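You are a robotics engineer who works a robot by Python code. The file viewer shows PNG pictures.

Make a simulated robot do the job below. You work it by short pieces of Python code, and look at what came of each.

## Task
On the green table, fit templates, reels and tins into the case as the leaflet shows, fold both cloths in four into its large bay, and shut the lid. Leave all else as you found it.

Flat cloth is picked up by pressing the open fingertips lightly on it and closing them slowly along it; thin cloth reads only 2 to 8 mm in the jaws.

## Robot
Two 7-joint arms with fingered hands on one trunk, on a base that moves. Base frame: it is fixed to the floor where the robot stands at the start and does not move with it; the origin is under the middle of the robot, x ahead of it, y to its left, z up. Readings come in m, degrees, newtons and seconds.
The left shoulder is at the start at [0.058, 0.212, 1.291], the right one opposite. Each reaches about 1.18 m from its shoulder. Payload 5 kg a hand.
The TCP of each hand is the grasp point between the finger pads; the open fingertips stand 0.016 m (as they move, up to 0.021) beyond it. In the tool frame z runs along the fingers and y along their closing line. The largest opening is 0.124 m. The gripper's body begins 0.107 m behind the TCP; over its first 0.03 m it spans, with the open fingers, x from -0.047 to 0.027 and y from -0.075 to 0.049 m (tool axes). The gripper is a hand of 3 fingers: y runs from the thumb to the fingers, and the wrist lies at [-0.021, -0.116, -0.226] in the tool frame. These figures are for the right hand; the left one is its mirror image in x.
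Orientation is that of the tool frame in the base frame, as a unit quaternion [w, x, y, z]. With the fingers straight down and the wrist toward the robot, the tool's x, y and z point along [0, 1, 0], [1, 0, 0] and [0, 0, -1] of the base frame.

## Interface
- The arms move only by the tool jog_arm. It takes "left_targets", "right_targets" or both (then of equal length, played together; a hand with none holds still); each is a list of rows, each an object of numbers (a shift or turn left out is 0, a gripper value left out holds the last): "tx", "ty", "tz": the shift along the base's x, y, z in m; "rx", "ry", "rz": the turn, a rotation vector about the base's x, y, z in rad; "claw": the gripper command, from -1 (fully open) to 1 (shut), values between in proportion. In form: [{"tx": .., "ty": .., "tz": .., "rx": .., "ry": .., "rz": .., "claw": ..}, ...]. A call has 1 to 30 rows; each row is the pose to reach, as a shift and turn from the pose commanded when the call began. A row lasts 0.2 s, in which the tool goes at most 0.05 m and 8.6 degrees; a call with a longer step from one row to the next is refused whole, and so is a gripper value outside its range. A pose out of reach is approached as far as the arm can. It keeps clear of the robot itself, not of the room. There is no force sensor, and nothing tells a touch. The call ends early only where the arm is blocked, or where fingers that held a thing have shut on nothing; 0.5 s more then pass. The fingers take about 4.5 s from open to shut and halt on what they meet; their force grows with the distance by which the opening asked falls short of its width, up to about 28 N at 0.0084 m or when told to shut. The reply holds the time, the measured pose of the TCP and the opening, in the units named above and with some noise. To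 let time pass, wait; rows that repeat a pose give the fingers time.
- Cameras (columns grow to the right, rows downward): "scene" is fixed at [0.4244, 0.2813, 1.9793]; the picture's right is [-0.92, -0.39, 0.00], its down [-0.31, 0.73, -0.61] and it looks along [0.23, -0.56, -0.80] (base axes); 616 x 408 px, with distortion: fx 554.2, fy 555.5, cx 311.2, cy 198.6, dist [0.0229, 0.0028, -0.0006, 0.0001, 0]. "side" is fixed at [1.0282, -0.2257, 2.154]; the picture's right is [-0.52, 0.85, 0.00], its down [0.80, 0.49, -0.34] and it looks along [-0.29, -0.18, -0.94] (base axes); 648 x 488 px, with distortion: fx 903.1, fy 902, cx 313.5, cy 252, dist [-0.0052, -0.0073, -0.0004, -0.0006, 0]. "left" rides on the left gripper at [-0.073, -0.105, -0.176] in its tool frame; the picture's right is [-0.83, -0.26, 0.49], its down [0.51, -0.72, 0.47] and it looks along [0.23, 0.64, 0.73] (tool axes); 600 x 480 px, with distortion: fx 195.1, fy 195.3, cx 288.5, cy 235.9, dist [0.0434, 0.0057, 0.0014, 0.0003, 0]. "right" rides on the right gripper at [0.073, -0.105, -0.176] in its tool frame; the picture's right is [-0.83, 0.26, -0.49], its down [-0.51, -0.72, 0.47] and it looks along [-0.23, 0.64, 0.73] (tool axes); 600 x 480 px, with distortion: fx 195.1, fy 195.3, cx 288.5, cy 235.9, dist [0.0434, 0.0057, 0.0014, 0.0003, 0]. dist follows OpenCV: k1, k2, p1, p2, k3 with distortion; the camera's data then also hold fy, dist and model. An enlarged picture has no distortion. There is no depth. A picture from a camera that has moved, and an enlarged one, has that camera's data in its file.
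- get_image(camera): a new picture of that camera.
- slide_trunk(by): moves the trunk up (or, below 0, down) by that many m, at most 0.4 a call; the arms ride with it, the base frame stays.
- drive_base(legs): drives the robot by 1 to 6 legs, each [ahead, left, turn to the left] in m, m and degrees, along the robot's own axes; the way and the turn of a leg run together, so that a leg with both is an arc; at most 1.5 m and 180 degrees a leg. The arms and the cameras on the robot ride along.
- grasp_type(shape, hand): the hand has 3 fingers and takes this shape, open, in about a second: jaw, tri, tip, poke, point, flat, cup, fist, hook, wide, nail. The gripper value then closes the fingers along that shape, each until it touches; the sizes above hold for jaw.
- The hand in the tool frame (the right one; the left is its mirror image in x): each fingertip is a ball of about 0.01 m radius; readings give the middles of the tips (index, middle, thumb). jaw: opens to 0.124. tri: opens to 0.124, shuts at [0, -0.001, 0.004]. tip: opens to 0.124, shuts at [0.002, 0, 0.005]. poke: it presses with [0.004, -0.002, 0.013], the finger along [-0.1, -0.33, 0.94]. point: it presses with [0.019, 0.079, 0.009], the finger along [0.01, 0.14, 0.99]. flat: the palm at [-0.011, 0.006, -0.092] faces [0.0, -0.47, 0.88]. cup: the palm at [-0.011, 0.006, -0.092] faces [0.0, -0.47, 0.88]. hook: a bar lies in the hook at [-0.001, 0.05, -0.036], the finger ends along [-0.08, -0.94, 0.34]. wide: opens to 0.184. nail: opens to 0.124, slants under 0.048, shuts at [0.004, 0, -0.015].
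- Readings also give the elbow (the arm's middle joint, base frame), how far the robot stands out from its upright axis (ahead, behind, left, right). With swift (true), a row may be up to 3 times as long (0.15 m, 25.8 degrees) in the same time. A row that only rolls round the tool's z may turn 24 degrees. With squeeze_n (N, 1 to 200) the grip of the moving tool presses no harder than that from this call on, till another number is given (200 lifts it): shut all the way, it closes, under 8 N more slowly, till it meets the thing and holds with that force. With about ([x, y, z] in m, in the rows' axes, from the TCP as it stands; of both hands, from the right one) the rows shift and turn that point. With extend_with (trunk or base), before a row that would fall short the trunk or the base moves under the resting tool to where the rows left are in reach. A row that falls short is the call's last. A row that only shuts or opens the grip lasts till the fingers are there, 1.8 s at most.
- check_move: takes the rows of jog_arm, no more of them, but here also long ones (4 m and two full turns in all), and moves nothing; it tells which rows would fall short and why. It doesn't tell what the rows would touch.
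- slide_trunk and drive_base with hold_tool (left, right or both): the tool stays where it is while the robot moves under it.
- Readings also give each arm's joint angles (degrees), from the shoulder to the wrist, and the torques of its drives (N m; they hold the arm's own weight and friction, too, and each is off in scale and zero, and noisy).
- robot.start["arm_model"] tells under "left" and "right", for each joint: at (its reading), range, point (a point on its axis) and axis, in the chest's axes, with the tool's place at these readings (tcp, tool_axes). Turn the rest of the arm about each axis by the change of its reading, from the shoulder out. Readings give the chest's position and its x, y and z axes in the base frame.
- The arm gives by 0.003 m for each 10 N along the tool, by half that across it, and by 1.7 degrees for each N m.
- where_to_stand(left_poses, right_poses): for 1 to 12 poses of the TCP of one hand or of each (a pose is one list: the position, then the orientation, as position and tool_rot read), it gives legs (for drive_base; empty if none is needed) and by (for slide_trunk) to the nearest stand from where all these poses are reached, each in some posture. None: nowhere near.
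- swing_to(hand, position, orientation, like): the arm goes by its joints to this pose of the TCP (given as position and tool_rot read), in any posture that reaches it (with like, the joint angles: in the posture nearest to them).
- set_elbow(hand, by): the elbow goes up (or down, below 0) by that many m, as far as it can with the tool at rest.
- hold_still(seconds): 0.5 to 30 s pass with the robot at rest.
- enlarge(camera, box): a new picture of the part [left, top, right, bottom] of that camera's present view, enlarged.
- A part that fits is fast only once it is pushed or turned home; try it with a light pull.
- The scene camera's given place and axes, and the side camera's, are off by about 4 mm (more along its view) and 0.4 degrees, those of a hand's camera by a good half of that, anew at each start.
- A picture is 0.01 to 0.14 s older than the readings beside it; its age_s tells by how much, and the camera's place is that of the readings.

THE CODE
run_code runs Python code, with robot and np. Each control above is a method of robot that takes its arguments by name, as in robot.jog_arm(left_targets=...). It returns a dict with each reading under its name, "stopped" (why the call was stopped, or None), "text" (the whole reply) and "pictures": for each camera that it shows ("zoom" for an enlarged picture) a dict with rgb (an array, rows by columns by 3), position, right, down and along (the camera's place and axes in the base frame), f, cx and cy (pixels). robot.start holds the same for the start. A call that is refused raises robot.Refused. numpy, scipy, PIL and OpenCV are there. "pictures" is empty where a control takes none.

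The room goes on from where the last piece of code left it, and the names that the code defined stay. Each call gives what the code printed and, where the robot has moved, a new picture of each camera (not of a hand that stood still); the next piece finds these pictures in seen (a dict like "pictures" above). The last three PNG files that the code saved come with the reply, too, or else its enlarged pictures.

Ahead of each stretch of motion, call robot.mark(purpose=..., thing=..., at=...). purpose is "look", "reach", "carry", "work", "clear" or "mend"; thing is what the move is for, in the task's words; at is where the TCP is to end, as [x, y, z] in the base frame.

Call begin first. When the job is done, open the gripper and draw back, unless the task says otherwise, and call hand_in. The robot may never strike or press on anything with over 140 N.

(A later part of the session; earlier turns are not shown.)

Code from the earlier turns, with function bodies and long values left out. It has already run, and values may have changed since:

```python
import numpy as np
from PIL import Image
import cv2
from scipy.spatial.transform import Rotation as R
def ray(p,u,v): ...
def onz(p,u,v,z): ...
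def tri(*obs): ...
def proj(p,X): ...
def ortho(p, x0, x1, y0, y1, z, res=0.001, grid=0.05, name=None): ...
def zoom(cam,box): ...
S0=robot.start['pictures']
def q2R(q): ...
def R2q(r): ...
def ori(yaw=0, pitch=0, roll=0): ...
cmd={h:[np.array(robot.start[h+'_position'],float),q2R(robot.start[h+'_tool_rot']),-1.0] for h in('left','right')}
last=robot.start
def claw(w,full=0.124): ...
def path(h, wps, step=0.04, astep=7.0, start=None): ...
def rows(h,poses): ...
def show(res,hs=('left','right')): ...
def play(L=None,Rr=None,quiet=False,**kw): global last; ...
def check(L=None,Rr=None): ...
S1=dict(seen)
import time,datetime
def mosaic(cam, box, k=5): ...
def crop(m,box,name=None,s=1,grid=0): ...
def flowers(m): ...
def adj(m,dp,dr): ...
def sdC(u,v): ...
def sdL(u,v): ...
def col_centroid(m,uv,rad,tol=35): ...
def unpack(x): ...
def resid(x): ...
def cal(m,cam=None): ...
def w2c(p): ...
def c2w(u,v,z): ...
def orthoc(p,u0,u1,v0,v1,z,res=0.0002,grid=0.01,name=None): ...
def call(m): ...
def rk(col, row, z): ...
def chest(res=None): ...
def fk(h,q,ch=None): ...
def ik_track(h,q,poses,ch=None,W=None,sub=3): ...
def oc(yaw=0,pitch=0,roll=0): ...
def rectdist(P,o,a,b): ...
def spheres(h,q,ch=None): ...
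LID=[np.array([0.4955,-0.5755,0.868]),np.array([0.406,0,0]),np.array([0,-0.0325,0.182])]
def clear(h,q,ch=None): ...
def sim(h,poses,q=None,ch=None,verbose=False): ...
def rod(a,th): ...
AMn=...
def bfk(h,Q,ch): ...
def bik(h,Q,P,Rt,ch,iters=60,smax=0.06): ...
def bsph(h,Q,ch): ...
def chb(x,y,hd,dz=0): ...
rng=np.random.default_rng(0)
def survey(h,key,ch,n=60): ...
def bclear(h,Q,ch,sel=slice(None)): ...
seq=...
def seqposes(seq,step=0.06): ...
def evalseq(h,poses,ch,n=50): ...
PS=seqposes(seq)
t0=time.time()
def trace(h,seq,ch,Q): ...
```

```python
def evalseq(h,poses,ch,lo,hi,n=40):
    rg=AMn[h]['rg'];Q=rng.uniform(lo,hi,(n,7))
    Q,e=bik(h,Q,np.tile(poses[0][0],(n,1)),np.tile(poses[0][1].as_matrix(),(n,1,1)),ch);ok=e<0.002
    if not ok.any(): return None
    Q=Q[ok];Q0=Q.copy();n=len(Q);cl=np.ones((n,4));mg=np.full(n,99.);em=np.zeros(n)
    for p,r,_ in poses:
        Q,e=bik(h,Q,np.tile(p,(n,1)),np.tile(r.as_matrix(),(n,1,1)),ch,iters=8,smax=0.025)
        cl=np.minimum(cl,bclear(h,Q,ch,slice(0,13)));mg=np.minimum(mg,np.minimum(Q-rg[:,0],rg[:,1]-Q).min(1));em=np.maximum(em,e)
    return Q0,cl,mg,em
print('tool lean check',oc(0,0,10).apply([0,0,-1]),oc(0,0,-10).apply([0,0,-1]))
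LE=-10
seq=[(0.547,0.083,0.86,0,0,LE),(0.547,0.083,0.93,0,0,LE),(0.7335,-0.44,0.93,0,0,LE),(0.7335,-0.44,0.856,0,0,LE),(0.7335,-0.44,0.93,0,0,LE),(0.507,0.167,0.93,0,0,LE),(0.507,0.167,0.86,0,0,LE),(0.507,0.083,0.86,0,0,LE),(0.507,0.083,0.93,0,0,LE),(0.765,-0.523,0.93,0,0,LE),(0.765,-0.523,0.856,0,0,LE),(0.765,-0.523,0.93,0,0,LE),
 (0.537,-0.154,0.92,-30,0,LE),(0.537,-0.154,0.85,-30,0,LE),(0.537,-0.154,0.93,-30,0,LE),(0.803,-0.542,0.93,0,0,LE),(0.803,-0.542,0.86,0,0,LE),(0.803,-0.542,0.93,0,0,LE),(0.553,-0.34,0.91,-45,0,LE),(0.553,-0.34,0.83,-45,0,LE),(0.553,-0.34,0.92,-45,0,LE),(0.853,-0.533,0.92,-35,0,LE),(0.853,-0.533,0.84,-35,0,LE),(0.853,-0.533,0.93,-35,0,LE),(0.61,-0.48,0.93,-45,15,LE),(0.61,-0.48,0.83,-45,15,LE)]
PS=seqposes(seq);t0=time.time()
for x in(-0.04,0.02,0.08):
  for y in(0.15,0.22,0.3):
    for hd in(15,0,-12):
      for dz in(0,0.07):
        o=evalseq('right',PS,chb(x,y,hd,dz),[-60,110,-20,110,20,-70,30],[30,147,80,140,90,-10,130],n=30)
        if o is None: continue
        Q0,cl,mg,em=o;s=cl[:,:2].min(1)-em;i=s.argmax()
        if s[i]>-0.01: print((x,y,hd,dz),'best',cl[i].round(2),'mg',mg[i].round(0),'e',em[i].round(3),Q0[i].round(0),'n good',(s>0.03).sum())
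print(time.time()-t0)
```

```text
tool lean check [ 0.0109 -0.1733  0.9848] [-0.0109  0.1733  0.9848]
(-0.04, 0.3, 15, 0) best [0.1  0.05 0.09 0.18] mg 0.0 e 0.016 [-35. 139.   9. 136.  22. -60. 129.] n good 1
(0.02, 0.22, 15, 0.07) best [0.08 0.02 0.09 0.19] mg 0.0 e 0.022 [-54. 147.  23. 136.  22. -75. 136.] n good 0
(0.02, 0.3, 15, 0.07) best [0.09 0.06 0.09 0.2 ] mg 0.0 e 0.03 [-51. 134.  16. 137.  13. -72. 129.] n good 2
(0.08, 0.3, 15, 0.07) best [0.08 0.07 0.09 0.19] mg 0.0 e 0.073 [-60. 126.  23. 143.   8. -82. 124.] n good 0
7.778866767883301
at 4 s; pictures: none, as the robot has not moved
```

```python
LE=-13
seqT=[(0.547,0.083,0.86,0,0,LE),(0.547,0.083,0.925,0,0,LE),(0.7335,-0.44,0.925,0,0,LE),(0.7335,-0.44,0.856,0,0,LE),(0.7335,-0.44,0.92,0,0,LE),(0.507,0.167,0.91,0,0,LE),(0.507,0.167,0.86,0,0,LE),(0.507,0.083,0.86,0,0,LE),(0.507,0.083,0.90,0,0,LE),(0.765,-0.523,0.925,0,0,LE),(0.765,-0.523,0.856,0,0,LE),(0.765,-0.523,0.92,0,0,LE)]
seqR=[(0.517,-0.042,0.9,-20,0,LE),(0.517,-0.042,0.85,-20,0,LE),(0.537,-0.154,0.85,-20,0,LE),(0.537,-0.154,0.93,-20,0,LE),(0.803,-0.542,0.93,0,0,LE),(0.803,-0.542,0.86,0,0,LE),(0.803,-0.542,0.93,0,0,LE),(0.553,-0.34,0.91,-45,0,LE),(0.553,-0.34,0.83,-45,0,LE),(0.553,-0.34,0.92,-45,0,LE),(0.853,-0.533,0.92,-35,0,LE),(0.853,-0.533,0.84,-35,0,LE),(0.853,-0.533,0.93,-35,0,LE),(0.61,-0.48,0.93,-60,0,LE),(0.61,-0.48,0.83,-60,0,LE)]
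PT_=seqposes(seqT);PR_=seqposes(seqR);q0=np.array(last['left_joint angles'])
for x in(-0.03,0.03,0.09,0.15):
  for y in(-0.0,0.08,0.16):
    for hd in(0,-15,-30):
      for dz in(0,0.07):
        s=''
        for P in(PT_,PR_):
            o=evalseq('left',P,chb(x,y,hd,dz),q0-1,q0+1,n=1)
            if o is None: s+=' | none';continue
            Q0,cl,mg,em=o;s+=' | %s mg %.0f e %.3f'%(cl[0].round(2),mg[0],em[0]) if em[0]<0.02 else ' | fail %.2f'%em[0]
        if 'mg' in s: print((x,y,hd,dz),chb(x,y,hd,dz)[1].dot([0.02,0.2117,0]).round(2)[:2]+chb(x,y,hd,dz)[0].round(2)[:2],s)
```

```text
(-0.03, -0.0, -15, 0) [0.08 0.19]  | [0.21 0.08 0.18 0.13] mg 0 e 0.013 | fail 0.07
(-0.03, -0.0, -15, 0.07) [0.08 0.19]  | [0.2  0.08 0.18 0.14] mg 4 e 0.000 | fail 0.05
(-0.03, -0.0, -30, 0) [0.12 0.15]  | fail 0.05 | [0.19 0.09 0.16 0.11] mg 0 e 0.000
(-0.03, -0.0, -30, 0.07) [0.12 0.15]  | [0.21 0.13 0.18 0.15] mg 0 e 0.000 | [0.19 0.1  0.16 0.13] mg 6 e 0.000
(-0.03, 0.08, -30, 0.07) [0.12 0.23]  | [0.21 0.1  0.18 0.15] mg 1 e 0.017 | fail 0.04
(0.03, -0.0, -15, 0.07) [0.14 0.19]  | [0.21 0.12 0.18 0.14] mg 0 e 0.018 | [0.19 0.09 0.16 0.11] mg 5 e 0.004
(0.03, 0.08, -30, 0.07) [0.18 0.23]  | fail 0.06 | [0.19 0.1  0.16 0.12] mg 3 e 0.000
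(0.09, 0.08, -15, 0.07) [0.2  0.27]  | fail 0.07 | [0.19 0.11 0.16 0.11] mg 0 e 0.013
(0.09, 0.16, -30, 0.07) [0.24 0.31]  | fail 0.08 | [0.18 0.1  0.16 0.11] mg 2 e 0.015
at 4 s; pictures: none, as the robot has not moved
```

```python
LE=-8
seqTr=[(0.547,0.083,0.86,0,0,LE),(0.547,0.083,0.925,0,0,LE),(0.7335,-0.44,0.925,0,0,LE),(0.7335,-0.44,0.856,0,0,LE),(0.7335,-0.44,0.92,0,0,LE),(0.507,0.167,0.91,0,0,LE),(0.507,0.167,0.86,0,0,LE),(0.507,0.083,0.86,0,0,LE),(0.507,0.083,0.90,0,0,LE),(0.765,-0.523,0.925,0,0,LE),(0.765,-0.523,0.856,0,0,LE),(0.765,-0.523,0.92,0,0,LE)]
seqCr=[(0.88,-0.03,0.81,0,0,0),(0.75,-0.03,0.95,0,10,0),(0.61,-0.03,0.83,0,20,0),(0.61,-0.03,0.9,0,20,0),(0.88,-0.33,0.9,0,0,0),(0.88,-0.33,0.81,0,0,0),(0.75,-0.33,0.95,0,15,0),(0.62,-0.33,0.83,0,30,0)]
seqCl=[(0.88,0.19,0.81,0,0,0),(0.75,0.19,0.95,0,10,0),(0.61,0.19,0.83,0,20,0),(0.61,0.19,0.9,0,20,0),(0.88,-0.11,0.9,0,0,0),(0.88,-0.11,0.81,0,0,0),(0.75,-0.11,0.95,0,15,0),(0.62,-0.11,0.83,0,20,0)]
PTr,PCr,PCl=seqposes(seqTr),seqposes(seqCr),seqposes(seqCl)
t0=time.time()
for hd in(-10,-20,-30,-40):
  for sx,sy in[(0.14,0.17),(0.18,0.22),(0.22,0.26),(0.26,0.3),(0.3,0.34)]:
        dz=0.07;c=chb(0,0,hd,dz);sh=c[1]@[0.02,0.2117,0]+c[0];x,y=sx-sh[0],sy-sh[1];ch=chb(x,y,hd,dz)
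        s=''
        for P in(PR_,PCl):
            o=evalseq('left',P,ch,q0-1,q0+1,n=1)
            if o is None: s+=' | none';continue
            Q0,cl,mg,em=o;s+=' | L mg %.0f e %.3f'%(mg[0],em[0])
        for P in(PTr,PCr):
            o=evalseq('right',P,ch,[70,0,-147,100,0,-90,60],[140,60,-80,135,50,-50,130],n=16)
            if o is None: s+=' | none';continue
            Q0,cl,mg,em=o;i=(cl[:,:2].min(1)-em).argmax();s+=' | R %s mg %.0f e %.3f'%(cl[i,:2].round(2),mg[i],em[i])
        print('%.2f %.2f %d'%(x,y,hd),s)
print(time.time()-t0)
```

```text
0.05 -0.03 -10  | L mg 4 e 0.000 | L mg 17 e 0.000 | R [-0.08  0.08] mg 1 e 0.000 | R [-0.03  0.1 ] mg 10 e 0.000
0.09 0.02 -10  | L mg 2 e 0.000 | L mg 12 e 0.000 | R [-0.06  0.09] mg 0 e 0.000 | R [-0.01  0.11] mg 3 e 0.000
0.13 0.06 -10  | L mg 1 e 0.004 | L mg 7 e 0.000 | R [-0.05  0.09] mg 0 e 0.000 | R [-0.    0.12] mg 0 e 0.000
0.17 0.10 -10  | L mg 0 e 0.061 | L mg 3 e 0.000 | R [-0.04  0.08] mg 0 e 0.000 | R [0.   0.13] mg 0 e 0.000
0.21 0.14 -10  | L mg 0 e 0.136 | L mg 0 e 0.006 | R [-0.02  0.08] mg 0 e 0.031 | R [0.01 0.12] mg 0 e 0.000
0.01 -0.01 -20  | L mg 4 e 0.000 | L mg 17 e 0.000 | R [-0.03  0.06] mg 2 e 0.000 | R [0.02 0.08] mg 7 e 0.000
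0.05 0.04 -20  | L mg 2 e 0.000 | L mg 12 e 0.000 | R [-0.02  0.06] mg 1 e 0.000 | R [0.04 0.11] mg 5 e 0.000
0.09 0.08 -20  | L mg 1 e 0.000 | L mg 7 e 0.000 | R [0.01 0.08] mg 0 e 0.000 | R [0.06 0.12] mg 0 e 0.000
0.13 0.12 -20  | L mg 1 e 0.000 | L mg 3 e 0.000 | R [0.01 0.06] mg 0 e 0.000 | R [0.06 0.13] mg 0 e 0.000
0.17 0.16 -20  | L mg 0 e 0.016 | L mg 0 e 0.006 | R [0.03 0.07] mg 0 e 0.000 | R [0.06 0.13] mg 0 e 0.000
-0.02 0.02 -30  | L mg 4 e 0.000 | L mg 17 e 0.000 | R [0.01 0.  ] mg 0 e 0.000 | none
0.02 0.07 -30  | L mg 2 e 0.000 | L mg 12 e 0.000 | R [0.04 0.04] mg 3 e 0.000 | R [0.08 0.03] mg 2 e 0.000
0.06 0.11 -30  | L mg 1 e 0.000 | L mg 7 e 0.000 | R [0.06 0.06] mg 0 e 0.000 | R [0.11 0.08] mg 0 e 0.000
0.10 0.15 -30  | L mg 1 e 0.000 | L mg 3 e 0.000 | R [0.06 0.06] mg 0 e 0.000 | R [0.09 0.08] mg 12 e 0.000
0.14 0.19 -30  | L mg 2 e 0.001 | L mg 0 e 0.006 | R [0.07 0.04] mg 0 e 0.000 | R [0.13 0.12] mg 0 e 0.000
-0.04 0.04 -40  | L mg 4 e 0.000 | L mg 17 e 0.000 | R [ 0.06 -0.05] mg 1 e 0.000 | none
-0.00 0.09 -40  | L mg 2 e 0.000 | L mg 12 e 0.000 | R [0.07 0.  ] mg 0 e 0.000 | none
0.04 0.13 -40  | L mg 1 e 0.000 | L mg 7 e 0.000 | R [0.08 0.03] mg 2 e 0.000 | R [ 0.17 -0.01] mg 2 e 0.126
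0.08 0.17 -40  | L mg 1 e 0.000 | L mg 3 e 0.000 | R [0.08 0.03] mg 0 e 0.000 | R [0.15 0.01] mg 2 e 0.000
0.12 0.21 -40  | L mg 2 e 0.001 | L mg 0 e 0.006 | R [0.08 0.01] mg 0 e 0.000 | R [0.17 0.04] mg 0 e 0.000
4.731260776519775
at 4 s; pictures: none, as the robot has not moved
```

```python
def overlay(pic,h,q,name,ch=None,s=2):
    S,rad=bsph(h,np.array([q],float),ch or chest());im=cv2.resize(pic['rgb'],None,fx=s,fy=s)
    for p,r in zip(S[0],rad):
        d=(p-pic['position'])@pic['along']
        if d>0.1:
            uv=proj(pic,p)[0]*s
            if np.abs(uv).max()<5000: cv2.circle(im,tuple(uv.astype(int)),int(r/d*pic['f']*s),(0,255,0),1)
    Image.fromarray(im).save(name)
overlay(cal(S1['scene'],'scene'),'right',last['right_joint angles'],'a.png')
overlay(cal(S0['scene'],'scene'),'left',robot.start['left_joint angles'],'b.png')
overlay(cal(S0['side'],'side'),'left',robot.start['left_joint angles'],'c.png',s=1)
```

```text
at 4 s; pictures: a.png, b.png, c.png
```

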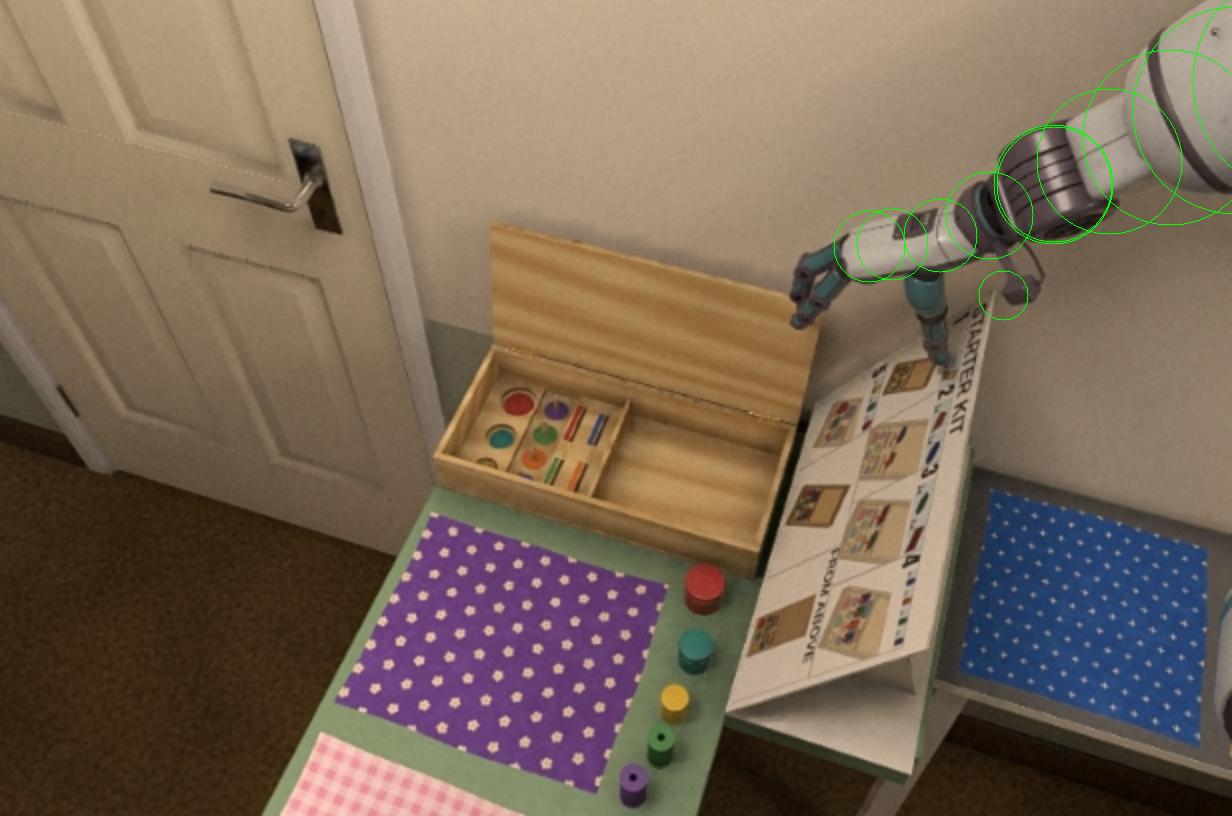

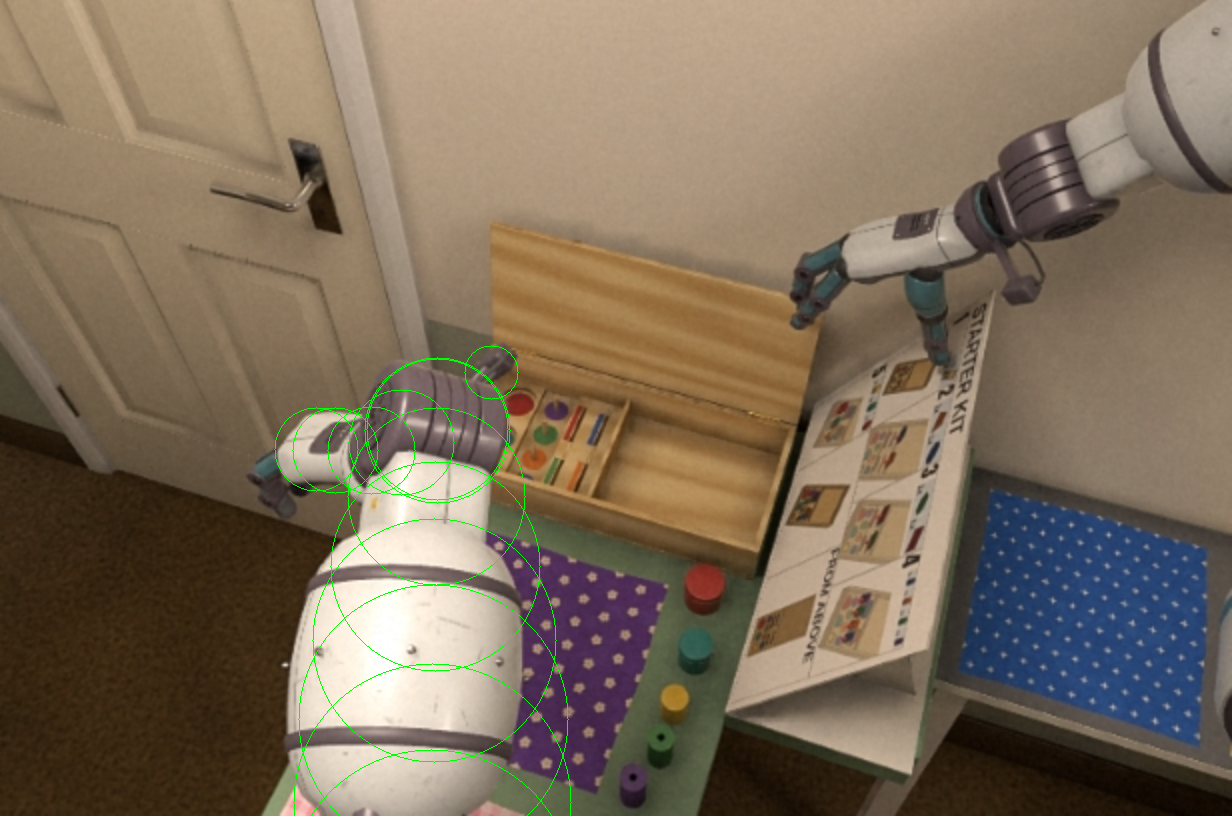

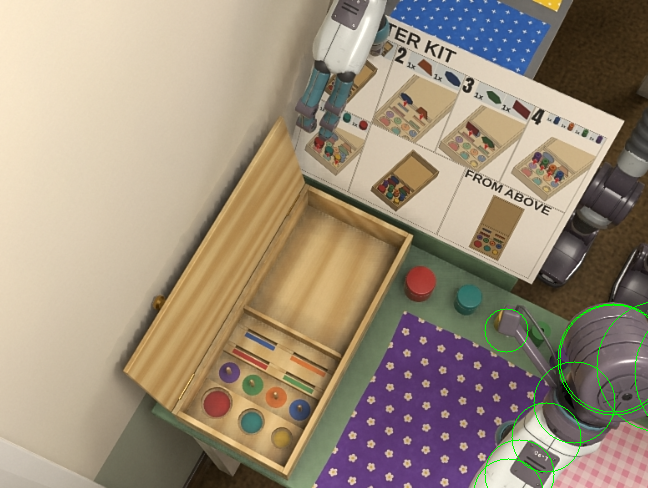

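```python
def sync(res):
    global last
    last=res
    for h in('left','right'):
        cmd[h][0]=np.array(res[h+'_position'],float);cmd[h][1]=q2R(res[h+'_tool_rot'])
robot.mark(purpose='reach',thing='templates',at=[0.565,-0.346,1.175])
res=robot.drive_base(legs=[[0.09,0.16,0]]);sync(res);print(res['stopped'],res['robot x, y, heading'],res['stands out'])
if not res['stopped']:
    res=robot.slide_trunk(by=0.07);sync(res);print(res['text'])
```

```text
None [0.0902, 0.1652, 0.0] [0.66, 0.26, 0.74, 0.64]
t: 6.9
left_position: [0.6567, 0.412, 1.1094]
left_tool_rot: [-0.001, 0.707, 0.707, 0.0]
left_opening: 0.1235
left_shape: jaw
left_fingertips: [[-0.0088, 0.071, 0.0037], [0.0165, 0.0727, 0.0053], [0.0005, -0.072, 0.0017]]
left_joint angles: [56.8, 63.0, -44.9, 132.4, 48.1, -86.2, 57.1]
left_joint torques: [17.79, 7.46, 14.36, 0.28, -1.22, 1.15, 0.6]
left_elbow: [0.299, 0.788, 1.2211]
right_position: [0.5675, -0.3449, 1.1737]
right_tool_rot: [-0.003, 0.708, 0.706, 0.004]
right_opening: 0.1239
right_shape: jaw
right_fingertips: [[0.0089, 0.0711, 0.004], [-0.0153, 0.0716, 0.0051], [0.0, -0.0717, 0.0017]]
right_joint angles: [26.5, 122.0, -33.6, 128.2, 82.9, -27.7, 38.7]
right_joint torques: [9.38, 27.02, 13.12, -4.73, 0.08, 0.73, -0.05]
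right_elbow: [0.0689, -0.467, 1.603]
trunk travel left (down, up): [-0.551, 0.013]
robot x, y, heading: [0.0885, 0.1617, -0.2]
stands out: [0.66, 0.26, 0.72, 0.72]
chest position: [0.0888, 0.1602, 1.3705]
chest axes: [[0.9846, 0.0004, -0.175], [-0.0004, 1.0, 0.0006], [0.175, -0.0005, 0.9846]]
at 7 s; pictures: scene, right, left, side
```

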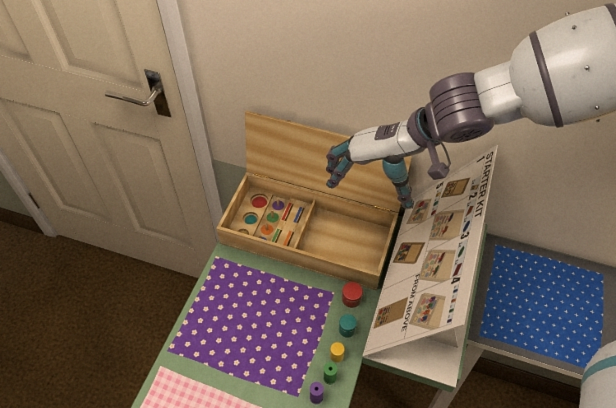

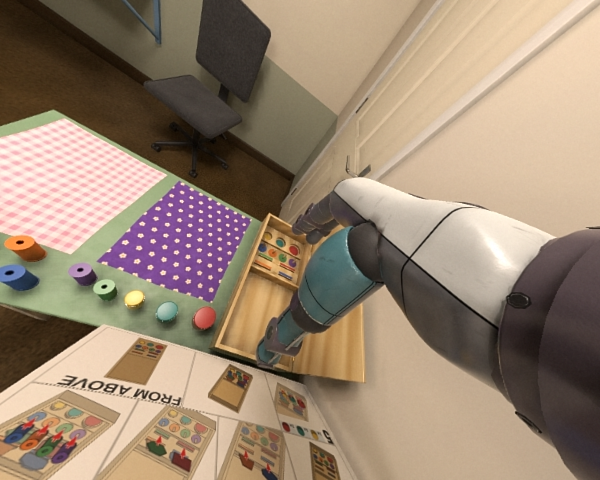

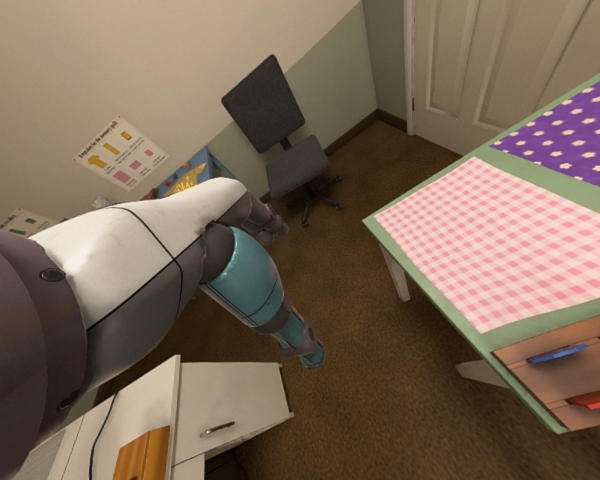

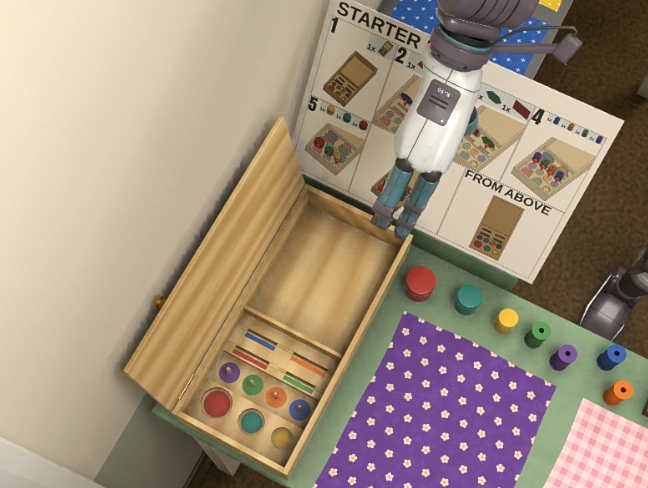

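```python
z=zoom('side',[290,0,430,190]);Image.fromarray(z['rgb']).save('a.png')
c=chest();bx,by,bh=last['robot x, y, heading'];Rz=R.from_euler('z',-bh,degrees=True).as_matrix()
CH1=(Rz@(c[0]-[bx,by,0]),Rz@c[1])
def chb(x,y,hd):
    Rz=R.from_euler('z',hd,degrees=True).as_matrix();return Rz@CH1[0]+[x,y,0],Rz@CH1[1]
q0=np.array(last['left_joint angles'])
for hd in(-20,-26,-32,-38):
  for x,y in[(0.09,0.12),(0.09,0.16),(0.13,0.12),(0.13,0.16),(0.16,0.16),(0.17,0.2)]:
        ch=chb(x,y,hd);s=''
        for P in(PR_,PCl):
            o=evalseq('left',P,ch,q0-1,q0+1,n=1)
            if o is None: s+=' | none';continue
            Q0,cl,mg,em=o;s+=' | L mg %.0f e %.3f'%(mg[0],em[0])
        for P in(PTr,PCr):
            o=evalseq('right',P,ch,[50,0,-147,100,0,-90,60],[140,60,-70,135,50,-50,130],n=30)
            if o is None: s+=' | none';continue
            Q0,cl,mg,em=o;i=(cl[:,:2].min(1)-em+0.002*np.minimum(mg,6)).argmax();s+=' | R %s mg %.0f e %.3f %s'%(cl[i,:2].round(2),mg[i],em[i],Q0[i,:3].round(0))
        print('%.2f %.2f %d'%(x,y,hd),s)
```

```text
0.09 0.12 -20  | L mg 4 e 0.061 | L mg 13 e 0.000 | R [0.06 0.06] mg 0 e 0.000 [  95.    5. -126.] | R [0.11 0.11] mg 0 e 0.000 [ 102.   -7. -145.]
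0.09 0.16 -20  | L mg 0 e 0.104 | L mg 13 e 0.000 | R [0.07 0.04] mg 1 e 0.000 [  96.   10. -127.] | R [0.12 0.08] mg 6 e 0.000 [  97.    3. -132.]
0.13 0.12 -20  | L mg 0 e 0.031 | L mg 8 e 0.000 | R [0.04 0.07] mg 0 e 0.000 [  96.    3. -128.] | R [0.09 0.13] mg 0 e 0.000 [ 100.    0. -136.]
0.13 0.16 -20  | L mg 1 e 0.078 | L mg 9 e 0.000 | R [0.06 0.05] mg 0 e 0.000 [ 101.    4. -134.] | R [0.11 0.12] mg 0 e 0.000 [  98.    6. -132.]
0.16 0.16 -20  | L mg 1 e 0.053 | L mg 6 e 0.000 | R [0.05 0.06] mg 0 e 0.000 [  91.   12. -127.] | R [0.1  0.12] mg 0 e 0.000 [  97.    9. -130.]
0.17 0.20 -20  | L mg 1 e 0.101 | L mg 6 e 0.000 | R [0.07 0.04] mg 1 e 0.000 [  91.   18. -128.] | R [0.12 0.12] mg 0 e 0.000 [  97.   14. -129.]
0.09 0.12 -26  | L mg 0 e 0.039 | L mg 10 e 0.000 | R [0.06 0.05] mg 0 e 0.000 [  95.    0. -125.] | R [0.11 0.07] mg 6 e 0.000 [  97.   -9. -136.]
0.09 0.16 -26  | L mg 2 e 0.145 | L mg 11 e 0.000 | R [0.07 0.03] mg 1 e 0.000 [  97.    5. -127.] | R [0.14 0.05] mg 5 e 0.000 [  98.   -6. -137.]
0.13 0.12 -26  | L mg 3 e 0.012 | L mg 5 e 0.000 | R [0.06 0.06] mg 0 e 0.000 [ 101.   -5. -132.] | R [0.11 0.13] mg 0 e 0.000 [ 100.   -7. -137.]
0.13 0.16 -26  | L mg 2 e 0.042 | L mg 6 e 0.000 | R [0.07 0.04] mg 0 e 0.000 [ 109.   -7. -139.] | R [0.12 0.09] mg 6 e 0.000 [  96.    0. -129.]
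0.16 0.16 -26  | L mg 0 e 0.022 | L mg 3 e 0.000 | R [0.06 0.05] mg 0 e 0.000 [ 100.    0. -134.] | R [0.12 0.12] mg 0 e 0.000 [  98.    2. -131.]
0.17 0.20 -26  | L mg 1 e 0.048 | L mg 4 e 0.000 | R [0.07 0.03] mg 0 e 0.000 [ 100.    6. -136.] | R [0.14 0.12] mg 0 e 0.000 [  97.    6. -130.]
0.09 0.12 -32  | L mg 4 e 0.017 | L mg 8 e 0.000 | R [0.07 0.04] mg 1 e 0.000 [  97.   -6. -127.] | R [0.13 0.04] mg 6 e 0.000 [  97.  -17. -140.]
0.09 0.16 -32  | L mg 3 e 0.045 | L mg 8 e 0.000 | R [0.08 0.03] mg 0 e 0.000 [  93.    2. -124.] | R [0.15 0.03] mg 5 e 0.000 [  97.  -14. -140.]
0.13 0.12 -32  | L mg 1 e 0.000 | L mg 3 e 0.000 | R [0.06 0.05] mg 0 e 0.000 [  99.   -8. -130.] | R [0.1  0.08] mg 9 e 0.000 [  95.  -10. -130.]
0.13 0.16 -32  | L mg 1 e 0.194 | L mg 4 e 0.000 | R [0.07 0.03] mg 1 e 0.000 [  94.    2. -127.] | R [0.13 0.07] mg 7 e 0.000 [  97.   -8. -133.]
0.16 0.16 -32  | L mg 3 e 0.001 | L mg 1 e 0.000 | R [0.07 0.04] mg 0 e 0.000 [ 103.   -6. -135.] | R [0.13 0.1 ] mg 2 e 0.000 [  97.   -5. -132.]
0.17 0.20 -32  | L mg 1 e 0.026 | L mg 1 e 0.000 | R [0.08 0.01] mg 2 e 0.000 [  90.   11. -125.] | R [0.14 0.09] mg 6 e 0.000 [  95.    1. -128.]
0.09 0.12 -38  | L mg 2 e 0.000 | L mg 5 e 0.000 | R [0.07 0.04] mg 1 e 0.000 [  96.   -9. -125.] | R [0.13 0.01] mg 1 e 0.000 [  93.  -22. -135.]
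0.09 0.16 -38  | L mg 2 e 0.321 | L mg 6 e 0.000 | R [0.08 0.03] mg 2 e 0.000 [  94.   -3. -124.] | R [ 0.15 -0.  ] mg 6 e 0.000 [  91.  -17. -128.]
0.13 0.12 -38  | none | L mg 1 e 0.000 | R [0.07 0.04] mg 1 e 0.000 [ 100.  -12. -129.] | R [0.13 0.07] mg 2 e 0.000 [  98.  -21. -140.]
0.13 0.16 -38  | L mg 2 e 0.000 | L mg 2 e 0.000 | R [0.08 0.02] mg 0 e 0.000 [  98.   -6. -129.] | R [0.15 0.04] mg 7 e 0.000 [  97.  -16. -137.]
0.16 0.16 -38  | L mg 0 e 0.000 | L mg 2 e 0.023 | R [0.07 0.02] mg 0 e 0.000 [ 103.  -10. -134.] | R [0.14 0.08] mg 6 e 0.000 [  97.  -13. -134.]
0.17 0.20 -38  | L mg 2 e 0.206 | L mg 2 e 0.023 | R [0.08 0.  ] mg 1 e 0.000 [  92.    5. -127.] | R [0.16 0.06] mg 6 e 0.000 [  97.   -8. -133.]
at 7 s; pictures: a.png
```

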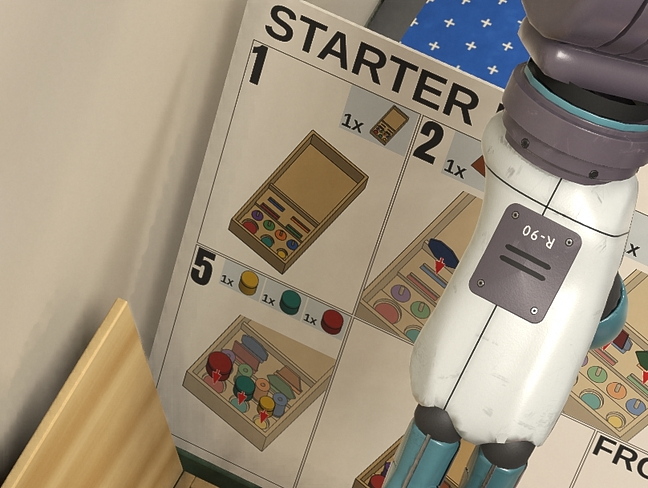

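```python
def bclear2(h,Q,ch):
    S,rad=bsph(h,Q,ch);rad=rad.copy();rad[5:15]=[0.085,0.082,0.08,0.078,0.077,0.075,0.072,0.062,0.05,0.054];n=len(Q);P=w2c(S.reshape(-1,3))
    f=lambda d,sl=slice(None):(d.reshape(n,-1)-rad)[:,sl].min(1)
    return np.stack([f(P[:,1]+0.64),f(rectdist(P,np.array([0.4814,-0.197,0.865]),np.array([-0.152,0,0.261]),np.array([0,-0.43,0]))),f(rectdist(P,*LID)),f(rectdist(P,np.array([0.47,-0.6,0.87]),np.array([0.45,0,0]),np.array([0,0.82,0])),slice(0,14))],1)
def bclear(h,Q,ch,sel=None): return bclear2(h,Q,ch)
for b in[(0.09,0.16,0),(0.09,0.16,-10),(0.09,0.16,-20)]:
    o=evalseq('right',PTr,chb(*b),[50,0,-147,100,0,-90,60],[140,60,-70,135,50,-50,130],n=60)
    Q0,cl,mg,em=o;i=np.argsort(Q0[:,2])[::8];print(b);print(np.c_[Q0[i].round(0),cl[i].round(3),mg[i].round(0),em[i].round(3)])
```

```text
(0.09, 0.16, 0)
[[ 105.      18.    -141.     130.      28.     -78.     129.       0.037    0.07     0.039    0.193    0.       0.   ]
 [  97.      26.    -131.     130.      25.     -84.     118.       0.037    0.07     0.039    0.193    0.       0.   ]
 [  93.      28.    -127.     130.      24.     -86.     114.       0.037    0.07     0.039    0.191    0.       0.   ]
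 [  90.      31.    -124.     130.      23.     -87.     110.       0.032    0.064    0.039    0.189    0.       0.   ]
 [  85.      33.    -119.     130.      21.     -89.     106.       0.029    0.054    0.039    0.186    6.       0.   ]
 [  78.      36.    -111.     130.      18.     -91.      99.       0.026    0.025    0.039    0.174    6.       0.   ]
 [  73.      37.    -106.     130.      17.     -93.      95.       0.025    0.004    0.039    0.166    6.       0.   ]
 [  65.      38.     -97.     130.      13.     -95.      88.       0.024   -0.038    0.039    0.136    6.       0.   ]]
(0.09, 0.16, -10)
[[ 106.       9.    -139.     126.      30.     -74.     125.       0.058    0.062    0.039    0.194    0.       0.   ]
 [  96.      18.    -129.     126.      26.     -81.     113.       0.057    0.062    0.039    0.194    0.       0.   ]
 [  94.      20.    -126.     126.      25.     -82.     110.       0.057    0.061    0.039    0.192    0.       0.   ]
 [  90.      22.    -123.     126.      24.     -84.     106.       0.051    0.055    0.039    0.189    0.       0.   ]
 [  87.      24.    -120.     126.      23.     -85.     103.       0.046    0.045    0.039    0.187    1.       0.   ]
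 [  84.      25.    -116.     126.      21.     -87.      99.       0.041    0.027    0.039    0.184   10.       0.   ]
 [  78.      28.    -110.     126.      19.     -89.      94.       0.036   -0.004    0.039    0.174   10.       0.   ]
 [  70.      30.    -102.     126.      16.     -91.      86.       0.035   -0.052    0.039    0.153   10.       0.   ]]
(0.09, 0.16, -20)
[[ 114.      -9.    -144.     122.      32.     -64.     133.       0.073    0.051    0.039    0.192    0.       0.   ]
 [  95.      11.    -126.     122.      27.     -78.     107.       0.073    0.05     0.039    0.192    1.       0.   ]
 [  91.      13.    -123.     122.      25.     -80.     102.       0.073    0.041    0.039    0.191    1.       0.   ]
 [  88.      15.    -119.     122.      24.     -82.      99.       0.067    0.024    0.039    0.188    4.       0.   ]
 [  85.      17.    -117.     122.      23.     -83.      96.       0.062    0.009    0.039    0.186   13.       0.   ]
 [  82.      18.    -114.     122.      22.     -84.      92.       0.058   -0.008    0.039    0.184   14.       0.   ]
 [  75.      21.    -106.     122.      18.     -87.      85.       0.053   -0.054    0.039    0.171   14.       0.   ]
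 [  68.      22.    -100.     122.      15.     -89.      78.       0.054   -0.087    0.039    0.153   12.       0.   ]]
at 7 s; pictures: none, as the robot has not moved
```

```python
def trace(h,seq,ch,Q):
    Q=np.atleast_2d(np.array(Q,float));n=len(Q);st=[c2w(*seq[0][:3]),oc(*seq[0][3:]),0];rg=AMn[h]['rg'];res=[]
    Q,e=bik(h,Q,np.tile(st[0],(n,1)),np.tile(st[1].as_matrix(),(n,1,1)),ch,smax=0.025)
    for k in seq:
        P=path(h,[dict(p=c2w(*k[:3]),r=oc(*k[3:]))],step=0.05,astep=10,start=st);st=P[-1];cl=np.ones((n,4));em=np.zeros(n)
        for p,r,_ in P:
            Q,e=bik(h,Q,np.tile(p,(n,1)),np.tile(r.as_matrix(),(n,1,1)),ch,iters=8,smax=0.025);cl=np.minimum(cl,bclear2(h,Q,ch));em=np.maximum(em,e)
        res.append((k,cl.copy(),em.copy(),Q.copy(),bfk(h,Q,ch)[2][:,3]))
    return res
def ptrace(h,seq,ch,q):
    for k,cl,em,Q,el in trace(h,seq,ch,q): print(k,cl[0].round(3),em.round(3),Q[0].round(0),el[0].round(2))
LE=-12
sq=[(0.547,0.083,0.86,0,0,LE),(0.507,0.167,0.9,0,0,LE),(0.507,0.083,0.9,0,0,LE),(0.765,-0.523,0.93,0,0,LE),(0.765,-0.523,0.856,0,0,LE),(0.765,-0.523,0.93,0,0,LE),
(0.517,-0.042,0.91,-20,0,LE),(0.517,-0.042,0.85,-20,0,LE),(0.537,-0.154,0.92,-20,0,LE),(0.537,-0.154,0.85,-20,0,LE),(0.537,-0.154,0.93,-20,0,LE),(0.803,-0.542,0.93,0,0,LE),(0.803,-0.542,0.86,0,0,LE),(0.803,-0.542,0.93,0,0,LE),
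(0.535,-0.2,0.9,-40,0,LE),(0.535,-0.2,0.83,-40,0,LE),(0.535,-0.27,0.83,-50,0,LE),(0.553,-0.34,0.83,-45,0,LE),(0.553,-0.34,0.92,-45,0,LE),(0.853,-0.533,0.92,-35,0,LE),(0.853,-0.533,0.84,-35,0,LE),(0.853,-0.533,0.93,-35,0,LE),(0.61,-0.48,0.93,-45,15,LE),(0.61,-0.48,0.83,-45,15,LE)]
for b in[(0.12,0.2,-5),(0.16,0.2,-15)]:
    print(b);ptrace('right',sq,chb(*b),[92,28,-126,130,24,-86,113])
```

```text
(0.12, 0.2, -5)
(0.547, 0.083, 0.86, 0, 0, -12) [0.276 0.107 0.32  0.189] [0.] [  93.   27. -129.  132.   22.  -89.  111.] [ 0.54 -0.24  1.29]
(0.507, 0.167, 0.9, 0, 0, -12) [0.301 0.107 0.337 0.202] [0.] [  90.   16. -122.  135.   30. -101.  115.] [ 0.57 -0.16  1.27]
(0.507, 0.083, 0.9, 0, 0, -12) [0.273 0.111 0.324 0.23 ] [0.] [  94.   27. -128.  140.   24.  -95.  113.] [ 0.54 -0.24  1.3 ]
(0.765, -0.523, 0.93, 0, 0, -12) [0.071 0.07  0.06  0.234] [0.] [ 119.   63. -147.   82.   73.  -18.   26.] [ 0.32 -0.45  1.41]
(0.765, -0.523, 0.856, 0, 0, -12) [0.082 0.102 0.047 0.194] [0.] [ 108.   60. -143.   77.   64.  -13.   36.] [ 0.35 -0.44  1.37]
(0.765, -0.523, 0.93, 0, 0, -12) [0.081 0.12  0.053 0.229] [0.] [ 119.   63. -146.   82.   73.  -18.   26.] [ 0.32 -0.45  1.41]
(0.517, -0.042, 0.91, -20, 0, -12) [0.063 0.054 0.102 0.24 ] [0.] [  95.   44. -127.  141.   27.  -96.  116.] [ 0.46 -0.35  1.31]
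(0.517, -0.042, 0.85, -20, 0, -12) [0.173 0.038 0.245 0.183] [0.] [  90.   42. -130.  135.   21.  -94.  118.] [ 0.46 -0.34  1.28]
(0.537, -0.154, 0.92, -20, 0, -12) [0.091 0.034 0.252 0.206] [0.] [ 104.   61. -133.  139.   23.  -82.  104.] [ 0.35 -0.44  1.36]
(0.537, -0.154, 0.85, -20, 0, -12) [0.098 0.01  0.263 0.187] [0.] [  97.   57. -135.  133.   17.  -80.  109.] [ 0.37 -0.42  1.32]
(0.537, -0.154, 0.93, -20, 0, -12) [0.089 0.025 0.282 0.224] [0.] [ 105.   61. -133.  140.   24.  -82.  103.] [ 0.34 -0.44  1.36]
(0.803, -0.542, 0.93, 0, 0, -12) [0.062 0.053 0.041 0.26 ] [0.] [ 115.   58. -146.   73.   90.  -16.   12.] [ 0.36 -0.43  1.41]
(0.803, -0.542, 0.86, 0, 0, -12) [0.07  0.127 0.029 0.197] [0.] [ 107.   54. -145.   68.   90.  -10.   14.] [ 0.39 -0.41  1.37]
(0.803, -0.542, 0.93, 0, 0, -12) [0.07  0.14  0.035 0.23 ] [0.] [ 115.   58. -146.   73.   90.  -16.   12.] [ 0.36 -0.43  1.41]
(0.535, -0.2, 0.9, -40, 0, -12) [0.066 0.043 0.076 0.232] [0.] [ 103.   60. -133.  134.   31.  -88.  117.] [ 0.35 -0.44  1.35]
(0.535, -0.2, 0.83, -40, 0, -12) [0.1   0.019 0.26  0.165] [0.] [  96.   56. -135.  128.   26.  -84.  122.] [ 0.38 -0.42  1.32]
(0.535, -0.27, 0.83, -50, 0, -12) [0.086 0.014 0.258 0.166] [0.] [  98.   62. -134.  124.   30.  -82.  122.] [ 0.33 -0.44  1.33]
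(0.553, -0.34, 0.83, -45, 0, -12) [0.069 0.006 0.205 0.167] [0.] [ 101.   68. -137.  119.   27.  -72.  111.] [ 0.29 -0.46  1.34]
(0.553, -0.34, 0.92, -45, 0, -12) [0.056 0.023 0.213 0.209] [0.] [ 111.   75. -135.  126.   33.  -78.  102.] [ 0.24 -0.48  1.37]
(0.853, -0.533, 0.92, -35, 0, -12) [0.059 0.06  0.035 0.25 ] [0.] [ 104.   51. -130.   67.   62.  -42.   63.] [ 0.42 -0.39  1.37]
(0.853, -0.533, 0.84, -35, 0, -12) [0.071 0.116 0.02  0.174] [0.] [  96.   47. -130.   60.   61.  -37.   67.] [ 0.44 -0.37  1.32]
(0.853, -0.533, 0.93, -35, 0, -12) [0.071 0.137 0.028 0.217] [0.] [ 105.   51. -130.   67.   63.  -43.   63.] [ 0.41 -0.4   1.37]
(0.61, -0.48, 0.93, -45, 15, -12) [0.057 0.095 0.042 0.266] [0.] [ 117.   75. -134.  100.   62.  -62.   68.] [ 0.24 -0.48  1.39]
(0.61, -0.48, 0.83, -45, 15, -12) [0.061 0.057 0.046 0.189] [0.] [ 107.   68. -136.   94.   58.  -52.   76.] [ 0.29 -0.46  1.36]
(0.16, 0.2, -15)
(0.547, 0.083, 0.86, 0, 0, -12) [0.267 0.096 0.304 0.188] [0.] [  91.   19. -129.  133.   21.  -90.  108.] [ 0.53 -0.25  1.27]
(0.507, 0.167, 0.9, 0, 0, -12) [0.291 0.095 0.32  0.2  ] [0.] [  88.    8. -122.  135.   28. -103.  112.] [ 0.56 -0.17  1.25]
(0.507, 0.083, 0.9, 0, 0, -12) [0.264 0.097 0.307 0.228] [0.] [  92.   19. -128.  140.   23.  -96.  110.] [ 0.53 -0.25  1.28]
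(0.765, -0.523, 0.93, 0, 0, -12) [0.081 0.07  0.06  0.233] [0.] [ 117.   51. -147.   82.   73.  -15.   29.] [ 0.33 -0.44  1.43]
(0.765, -0.523, 0.856, 0, 0, -12) [0.084 0.105 0.047 0.194] [0.] [ 107.   50. -142.   77.   63.  -12.   37.] [ 0.35 -0.43  1.38]
(0.765, -0.523, 0.93, 0, 0, -12) [0.083 0.126 0.053 0.23 ] [0.] [ 117.   52. -146.   82.   73.  -16.   28.] [ 0.33 -0.44  1.43]
(0.517, -0.042, 0.91, -20, 0, -12) [0.065 0.045 0.102 0.237] [0.] [  91.   37. -124.  141.   25.  -98.  112.] [ 0.44 -0.37  1.29]
(0.517, -0.042, 0.85, -20, 0, -12) [0.161 0.021 0.223 0.181] [0.] [  87.   36. -127.  136.   19.  -95.  113.] [ 0.44 -0.36  1.25]
(0.537, -0.154, 0.92, -20, 0, -12) [0.087 0.02  0.235 0.204] [0.] [ 100.   53. -129.  139.   22.  -83.  101.] [ 0.33 -0.44  1.34]
(0.537, -0.154, 0.85, -20, 0, -12) [0.093 0.001 0.255 0.185] [0.] [  93.   50. -131.  133.   16.  -81.  105.] [ 0.35 -0.43  1.3 ]
(0.537, -0.154, 0.93, -20, 0, -12) [0.086 0.017 0.274 0.223] [0.] [ 101.   53. -129.  140.   23.  -83.  101.] [ 0.33 -0.44  1.35]
(0.803, -0.542, 0.93, 0, 0, -12) [0.064 0.049 0.041 0.259] [0.] [ 114.   47. -145.   74.   93.  -14.   11.] [ 0.36 -0.42  1.42]
(0.803, -0.542, 0.86, 0, 0, -12) [0.07  0.131 0.029 0.197] [0.] [ 106.   44. -145.   68.   92.   -9.   13.] [ 0.39 -0.41  1.38]
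(0.803, -0.542, 0.93, 0, 0, -12) [0.07  0.146 0.035 0.231] [0.] [ 114.   47. -145.   74.   93.  -14.   11.] [ 0.37 -0.42  1.42]
(0.535, -0.2, 0.9, -40, 0, -12) [0.068 0.037 0.076 0.23 ] [0.] [ 100.   52. -129.  134.   30.  -89.  115.] [ 0.34 -0.44  1.34]
(0.535, -0.2, 0.83, -40, 0, -12) [0.095 0.009 0.252 0.164] [0.] [  93.   49. -131.  128.   24.  -86.  118.] [ 0.36 -0.43  1.3 ]
(0.535, -0.27, 0.83, -50, 0, -12) [0.083 0.004 0.255 0.164] [0.] [  95.   55. -130.  124.   28.  -84.  119.] [ 0.32 -0.45  1.31]
(0.553, -0.34, 0.83, -45, 0, -12) [ 0.068 -0.001  0.205  0.165] [0.] [  98.   60. -133.  119.   26.  -73.  109.] [ 0.27 -0.47  1.33]
(0.553, -0.34, 0.92, -45, 0, -12) [0.058 0.021 0.213 0.208] [0.] [ 107.   65. -131.  126.   33.  -77.  102.] [ 0.23 -0.48  1.37]
(0.853, -0.533, 0.92, -35, 0, -12) [0.061 0.06  0.035 0.249] [0.] [ 102.   42. -126.   67.   61.  -43.   62.] [ 0.41 -0.4   1.36]
(0.853, -0.533, 0.84, -35, 0, -12) [0.071 0.107 0.02  0.172] [0.] [  95.   38. -126.   60.   59.  -38.   65.] [ 0.43 -0.38  1.31]
(0.853, -0.533, 0.93, -35, 0, -12) [0.071 0.129 0.028 0.216] [0.] [ 103.   42. -126.   68.   61.  -44.   62.] [ 0.41 -0.4   1.37]
(0.61, -0.48, 0.93, -45, 15, -12) [0.06  0.099 0.042 0.265] [0.] [ 113.   64. -131.  100.   62.  -61.   69.] [ 0.24 -0.48  1.4 ]
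(0.61, -0.48, 0.83, -45, 15, -12) [0.063 0.053 0.046 0.189] [0.] [ 103.   59. -132.   94.   58.  -53.   75.] [ 0.28 -0.46  1.36]
at 7 s; pictures: none, as the robot has not moved
```

```python
LE=-12;L2=-18
sq=[(0.547,0.083,0.86,0,0,LE),(0.507,0.167,0.9,0,0,LE),(0.507,0.083,0.9,0,0,LE),(0.765,-0.523,0.93,0,0,LE),(0.765,-0.523,0.856,0,0,LE),(0.765,-0.523,0.93,0,0,LE),
(0.517,-0.042,0.91,-20,0,L2),(0.517,-0.042,0.85,-20,0,L2),(0.537,-0.154,0.92,-30,0,L2),(0.537,-0.154,0.85,-30,0,L2),(0.537,-0.154,0.93,-30,0,L2),(0.803,-0.542,0.93,0,0,L2),(0.803,-0.542,0.86,0,0,L2),(0.803,-0.542,0.93,0,0,L2),
(0.535,-0.2,0.9,-50,0,L2),(0.535,-0.2,0.83,-50,0,L2),(0.535,-0.27,0.83,-60,0,L2),(0.553,-0.34,0.83,-50,0,L2),(0.553,-0.34,0.92,-50,0,L2),(0.853,-0.533,0.92,-35,0,L2),(0.853,-0.533,0.84,-35,0,L2),(0.853,-0.533,0.93,-35,0,L2),(0.61,-0.48,0.93,-45,15,LE),(0.61,-0.48,0.83,-45,15,LE)]
for b in[(0.09,0.22,0),(0.09,0.25,0),(0.12,0.24,0),(0.09,0.25,6),(0.12,0.24,-6)]:
  for qq in([92,28,-128,130,24,-86,113],[100,24,-138,130,26,-82,123]):
    t=trace('right',sq,chb(*b),qq);cl=np.array([x[1][0] for x in t]);print(b,t[0][3][0].round(0),'min',cl.min(0).round(3),'leaf',cl[[7,9,15,16,17,23],1].round(3),'err',max(x[2][0] for x in t).round(3),'q4max',max(x[3][0][3] for x in t).round(0))
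  t=trace('left',seqCl,chb(*b),q0);print('   left cloth err',max(x[2][0] for x in t).round(3),'q4',min(x[3][0][3] for x in t).round(0),max(x[3][0][3] for x in t).round(0))
ch=chb(0.09,0.24,0)
qa=np.array(last['right_joint angles']);qb,e=bik('right',np.array([[96.,28,-132,130,24,-86,113]]),c2w(0.56,0.0,1.0)[None],oc(0,0,LE).as_matrix()[None],ch);print(qb,e)
Q=qa+(qb[0]-qa)*np.linspace(0,1,11)[:,None];p,T,pts,_=bfk('right',Q,ch)
print(np.c_[p,pts[:,3],bclear2('right',Q,ch)].round(2))
```

```text
(0.09, 0.22, 0) [  95.   34. -131.  132.   22.  -86.  111.] min [0.078 0.028 0.029 0.163] leaf [0.058 0.036 0.049 0.046 0.028 0.056] err 0.0 q4max 140.0
(0.09, 0.22, 0) [ 103.   27. -140.  132.   25.  -81.  121.] min [0.078 0.028 0.029 0.163] leaf [0.058 0.036 0.049 0.046 0.028 0.056] err 0.0 q4max 140.0
   left cloth err 0.0 q4 46.0 118.0
(0.09, 0.25, 0) [  97.   38. -133.  133.   20.  -83.  110.] min [0.081 0.02  0.029 0.163] leaf [0.052 0.029 0.041 0.038 0.02  0.053] err 0.0 q4max 141.0
(0.09, 0.25, 0) [ 105.   30. -143.  133.   22.  -80.  120.] min [0.081 0.02  0.029 0.163] leaf [0.052 0.029 0.041 0.038 0.02  0.053] err 0.0 q4max 141.0
   left cloth err 0.0 q4 39.0 116.0
(0.12, 0.24, 0) [  95.   36. -133.  136.   19.  -88.  112.] min [0.081 0.024 0.029 0.162] leaf [0.063 0.037 0.049 0.044 0.024 0.054] err 0.0 q4max 143.0
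(0.12, 0.24, 0) [ 103.   28. -143.  136.   21.  -84.  123.] min [0.081 0.024 0.029 0.162] leaf [0.063 0.037 0.049 0.044 0.024 0.054] err 0.0 q4max 143.0
   left cloth err 0.0 q4 50.0 121.0
(0.09, 0.25, 6) [  96.   43. -135.  136.   18.  -85.  113.] min [0.081 0.023 0.029 0.164] leaf [0.074 0.042 0.052 0.046 0.023 0.054] err 0.0 q4max 143.0
(0.09, 0.25, 6) [ 105.   35. -145.  136.   21.  -82.  123.] min [0.081 0.023 0.029 0.164] leaf [0.074 0.042 0.052 0.046 0.023 0.054] err 0.0 q4max 143.0
   left cloth err 0.008 q4 34.0 113.0
(0.12, 0.24, -6) [  95.   31. -132.  134.   20.  -86.  110.] min [0.081 0.021 0.029 0.162] leaf [0.043 0.025 0.041 0.037 0.021 0.053] err 0.0 q4max 141.0
(0.12, 0.24, -6) [ 103.   24. -141.  134.   22.  -82.  119.] min [0.081 0.021 0.029 0.162] leaf [0.043 0.025 0.041 0.037 0.021 0.053] err 0.0 q4max 141.0
   left cloth err 0.0 q4 56.0 124.0
[[ 118.1369   51.903  -136.0386  143.1078   31.8442  -76.658    98.1305]] [0.]
[[ 0.57 -0.26  1.17  0.07 -0.39  1.6   0.16  0.23  0.34  0.51]
 [ 0.55 -0.25  1.12  0.06 -0.42  1.54  0.13  0.18  0.31  0.46]
 [ 0.53 -0.22  1.07  0.06 -0.44  1.48  0.11  0.14  0.31  0.41]
 [ 0.53 -0.17  1.04  0.08 -0.45  1.42  0.1   0.11  0.33  0.37]
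 [ 0.53 -0.12  1.01  0.12 -0.45  1.37  0.09  0.08  0.35  0.34]
 [ 0.53 -0.06  0.99  0.17 -0.45  1.34  0.09  0.06  0.35  0.32]
 [ 0.53 -0.01  0.98  0.22 -0.44  1.33  0.1   0.06  0.34  0.31]
 [ 0.53  0.02  0.97  0.28 -0.42  1.33  0.11  0.07  0.32  0.31]
 [ 0.53  0.04  0.97  0.34 -0.4   1.35  0.13  0.09  0.31  0.31]
 [ 0.54  0.05  0.98  0.38 -0.37  1.39  0.16  0.12  0.33  0.32]
 [ 0.56  0.04  1.    0.42 -0.33  1.44  0.19  0.15  0.38  0.33]]
at 7 s; pictures: none, as the robot has not moved
```

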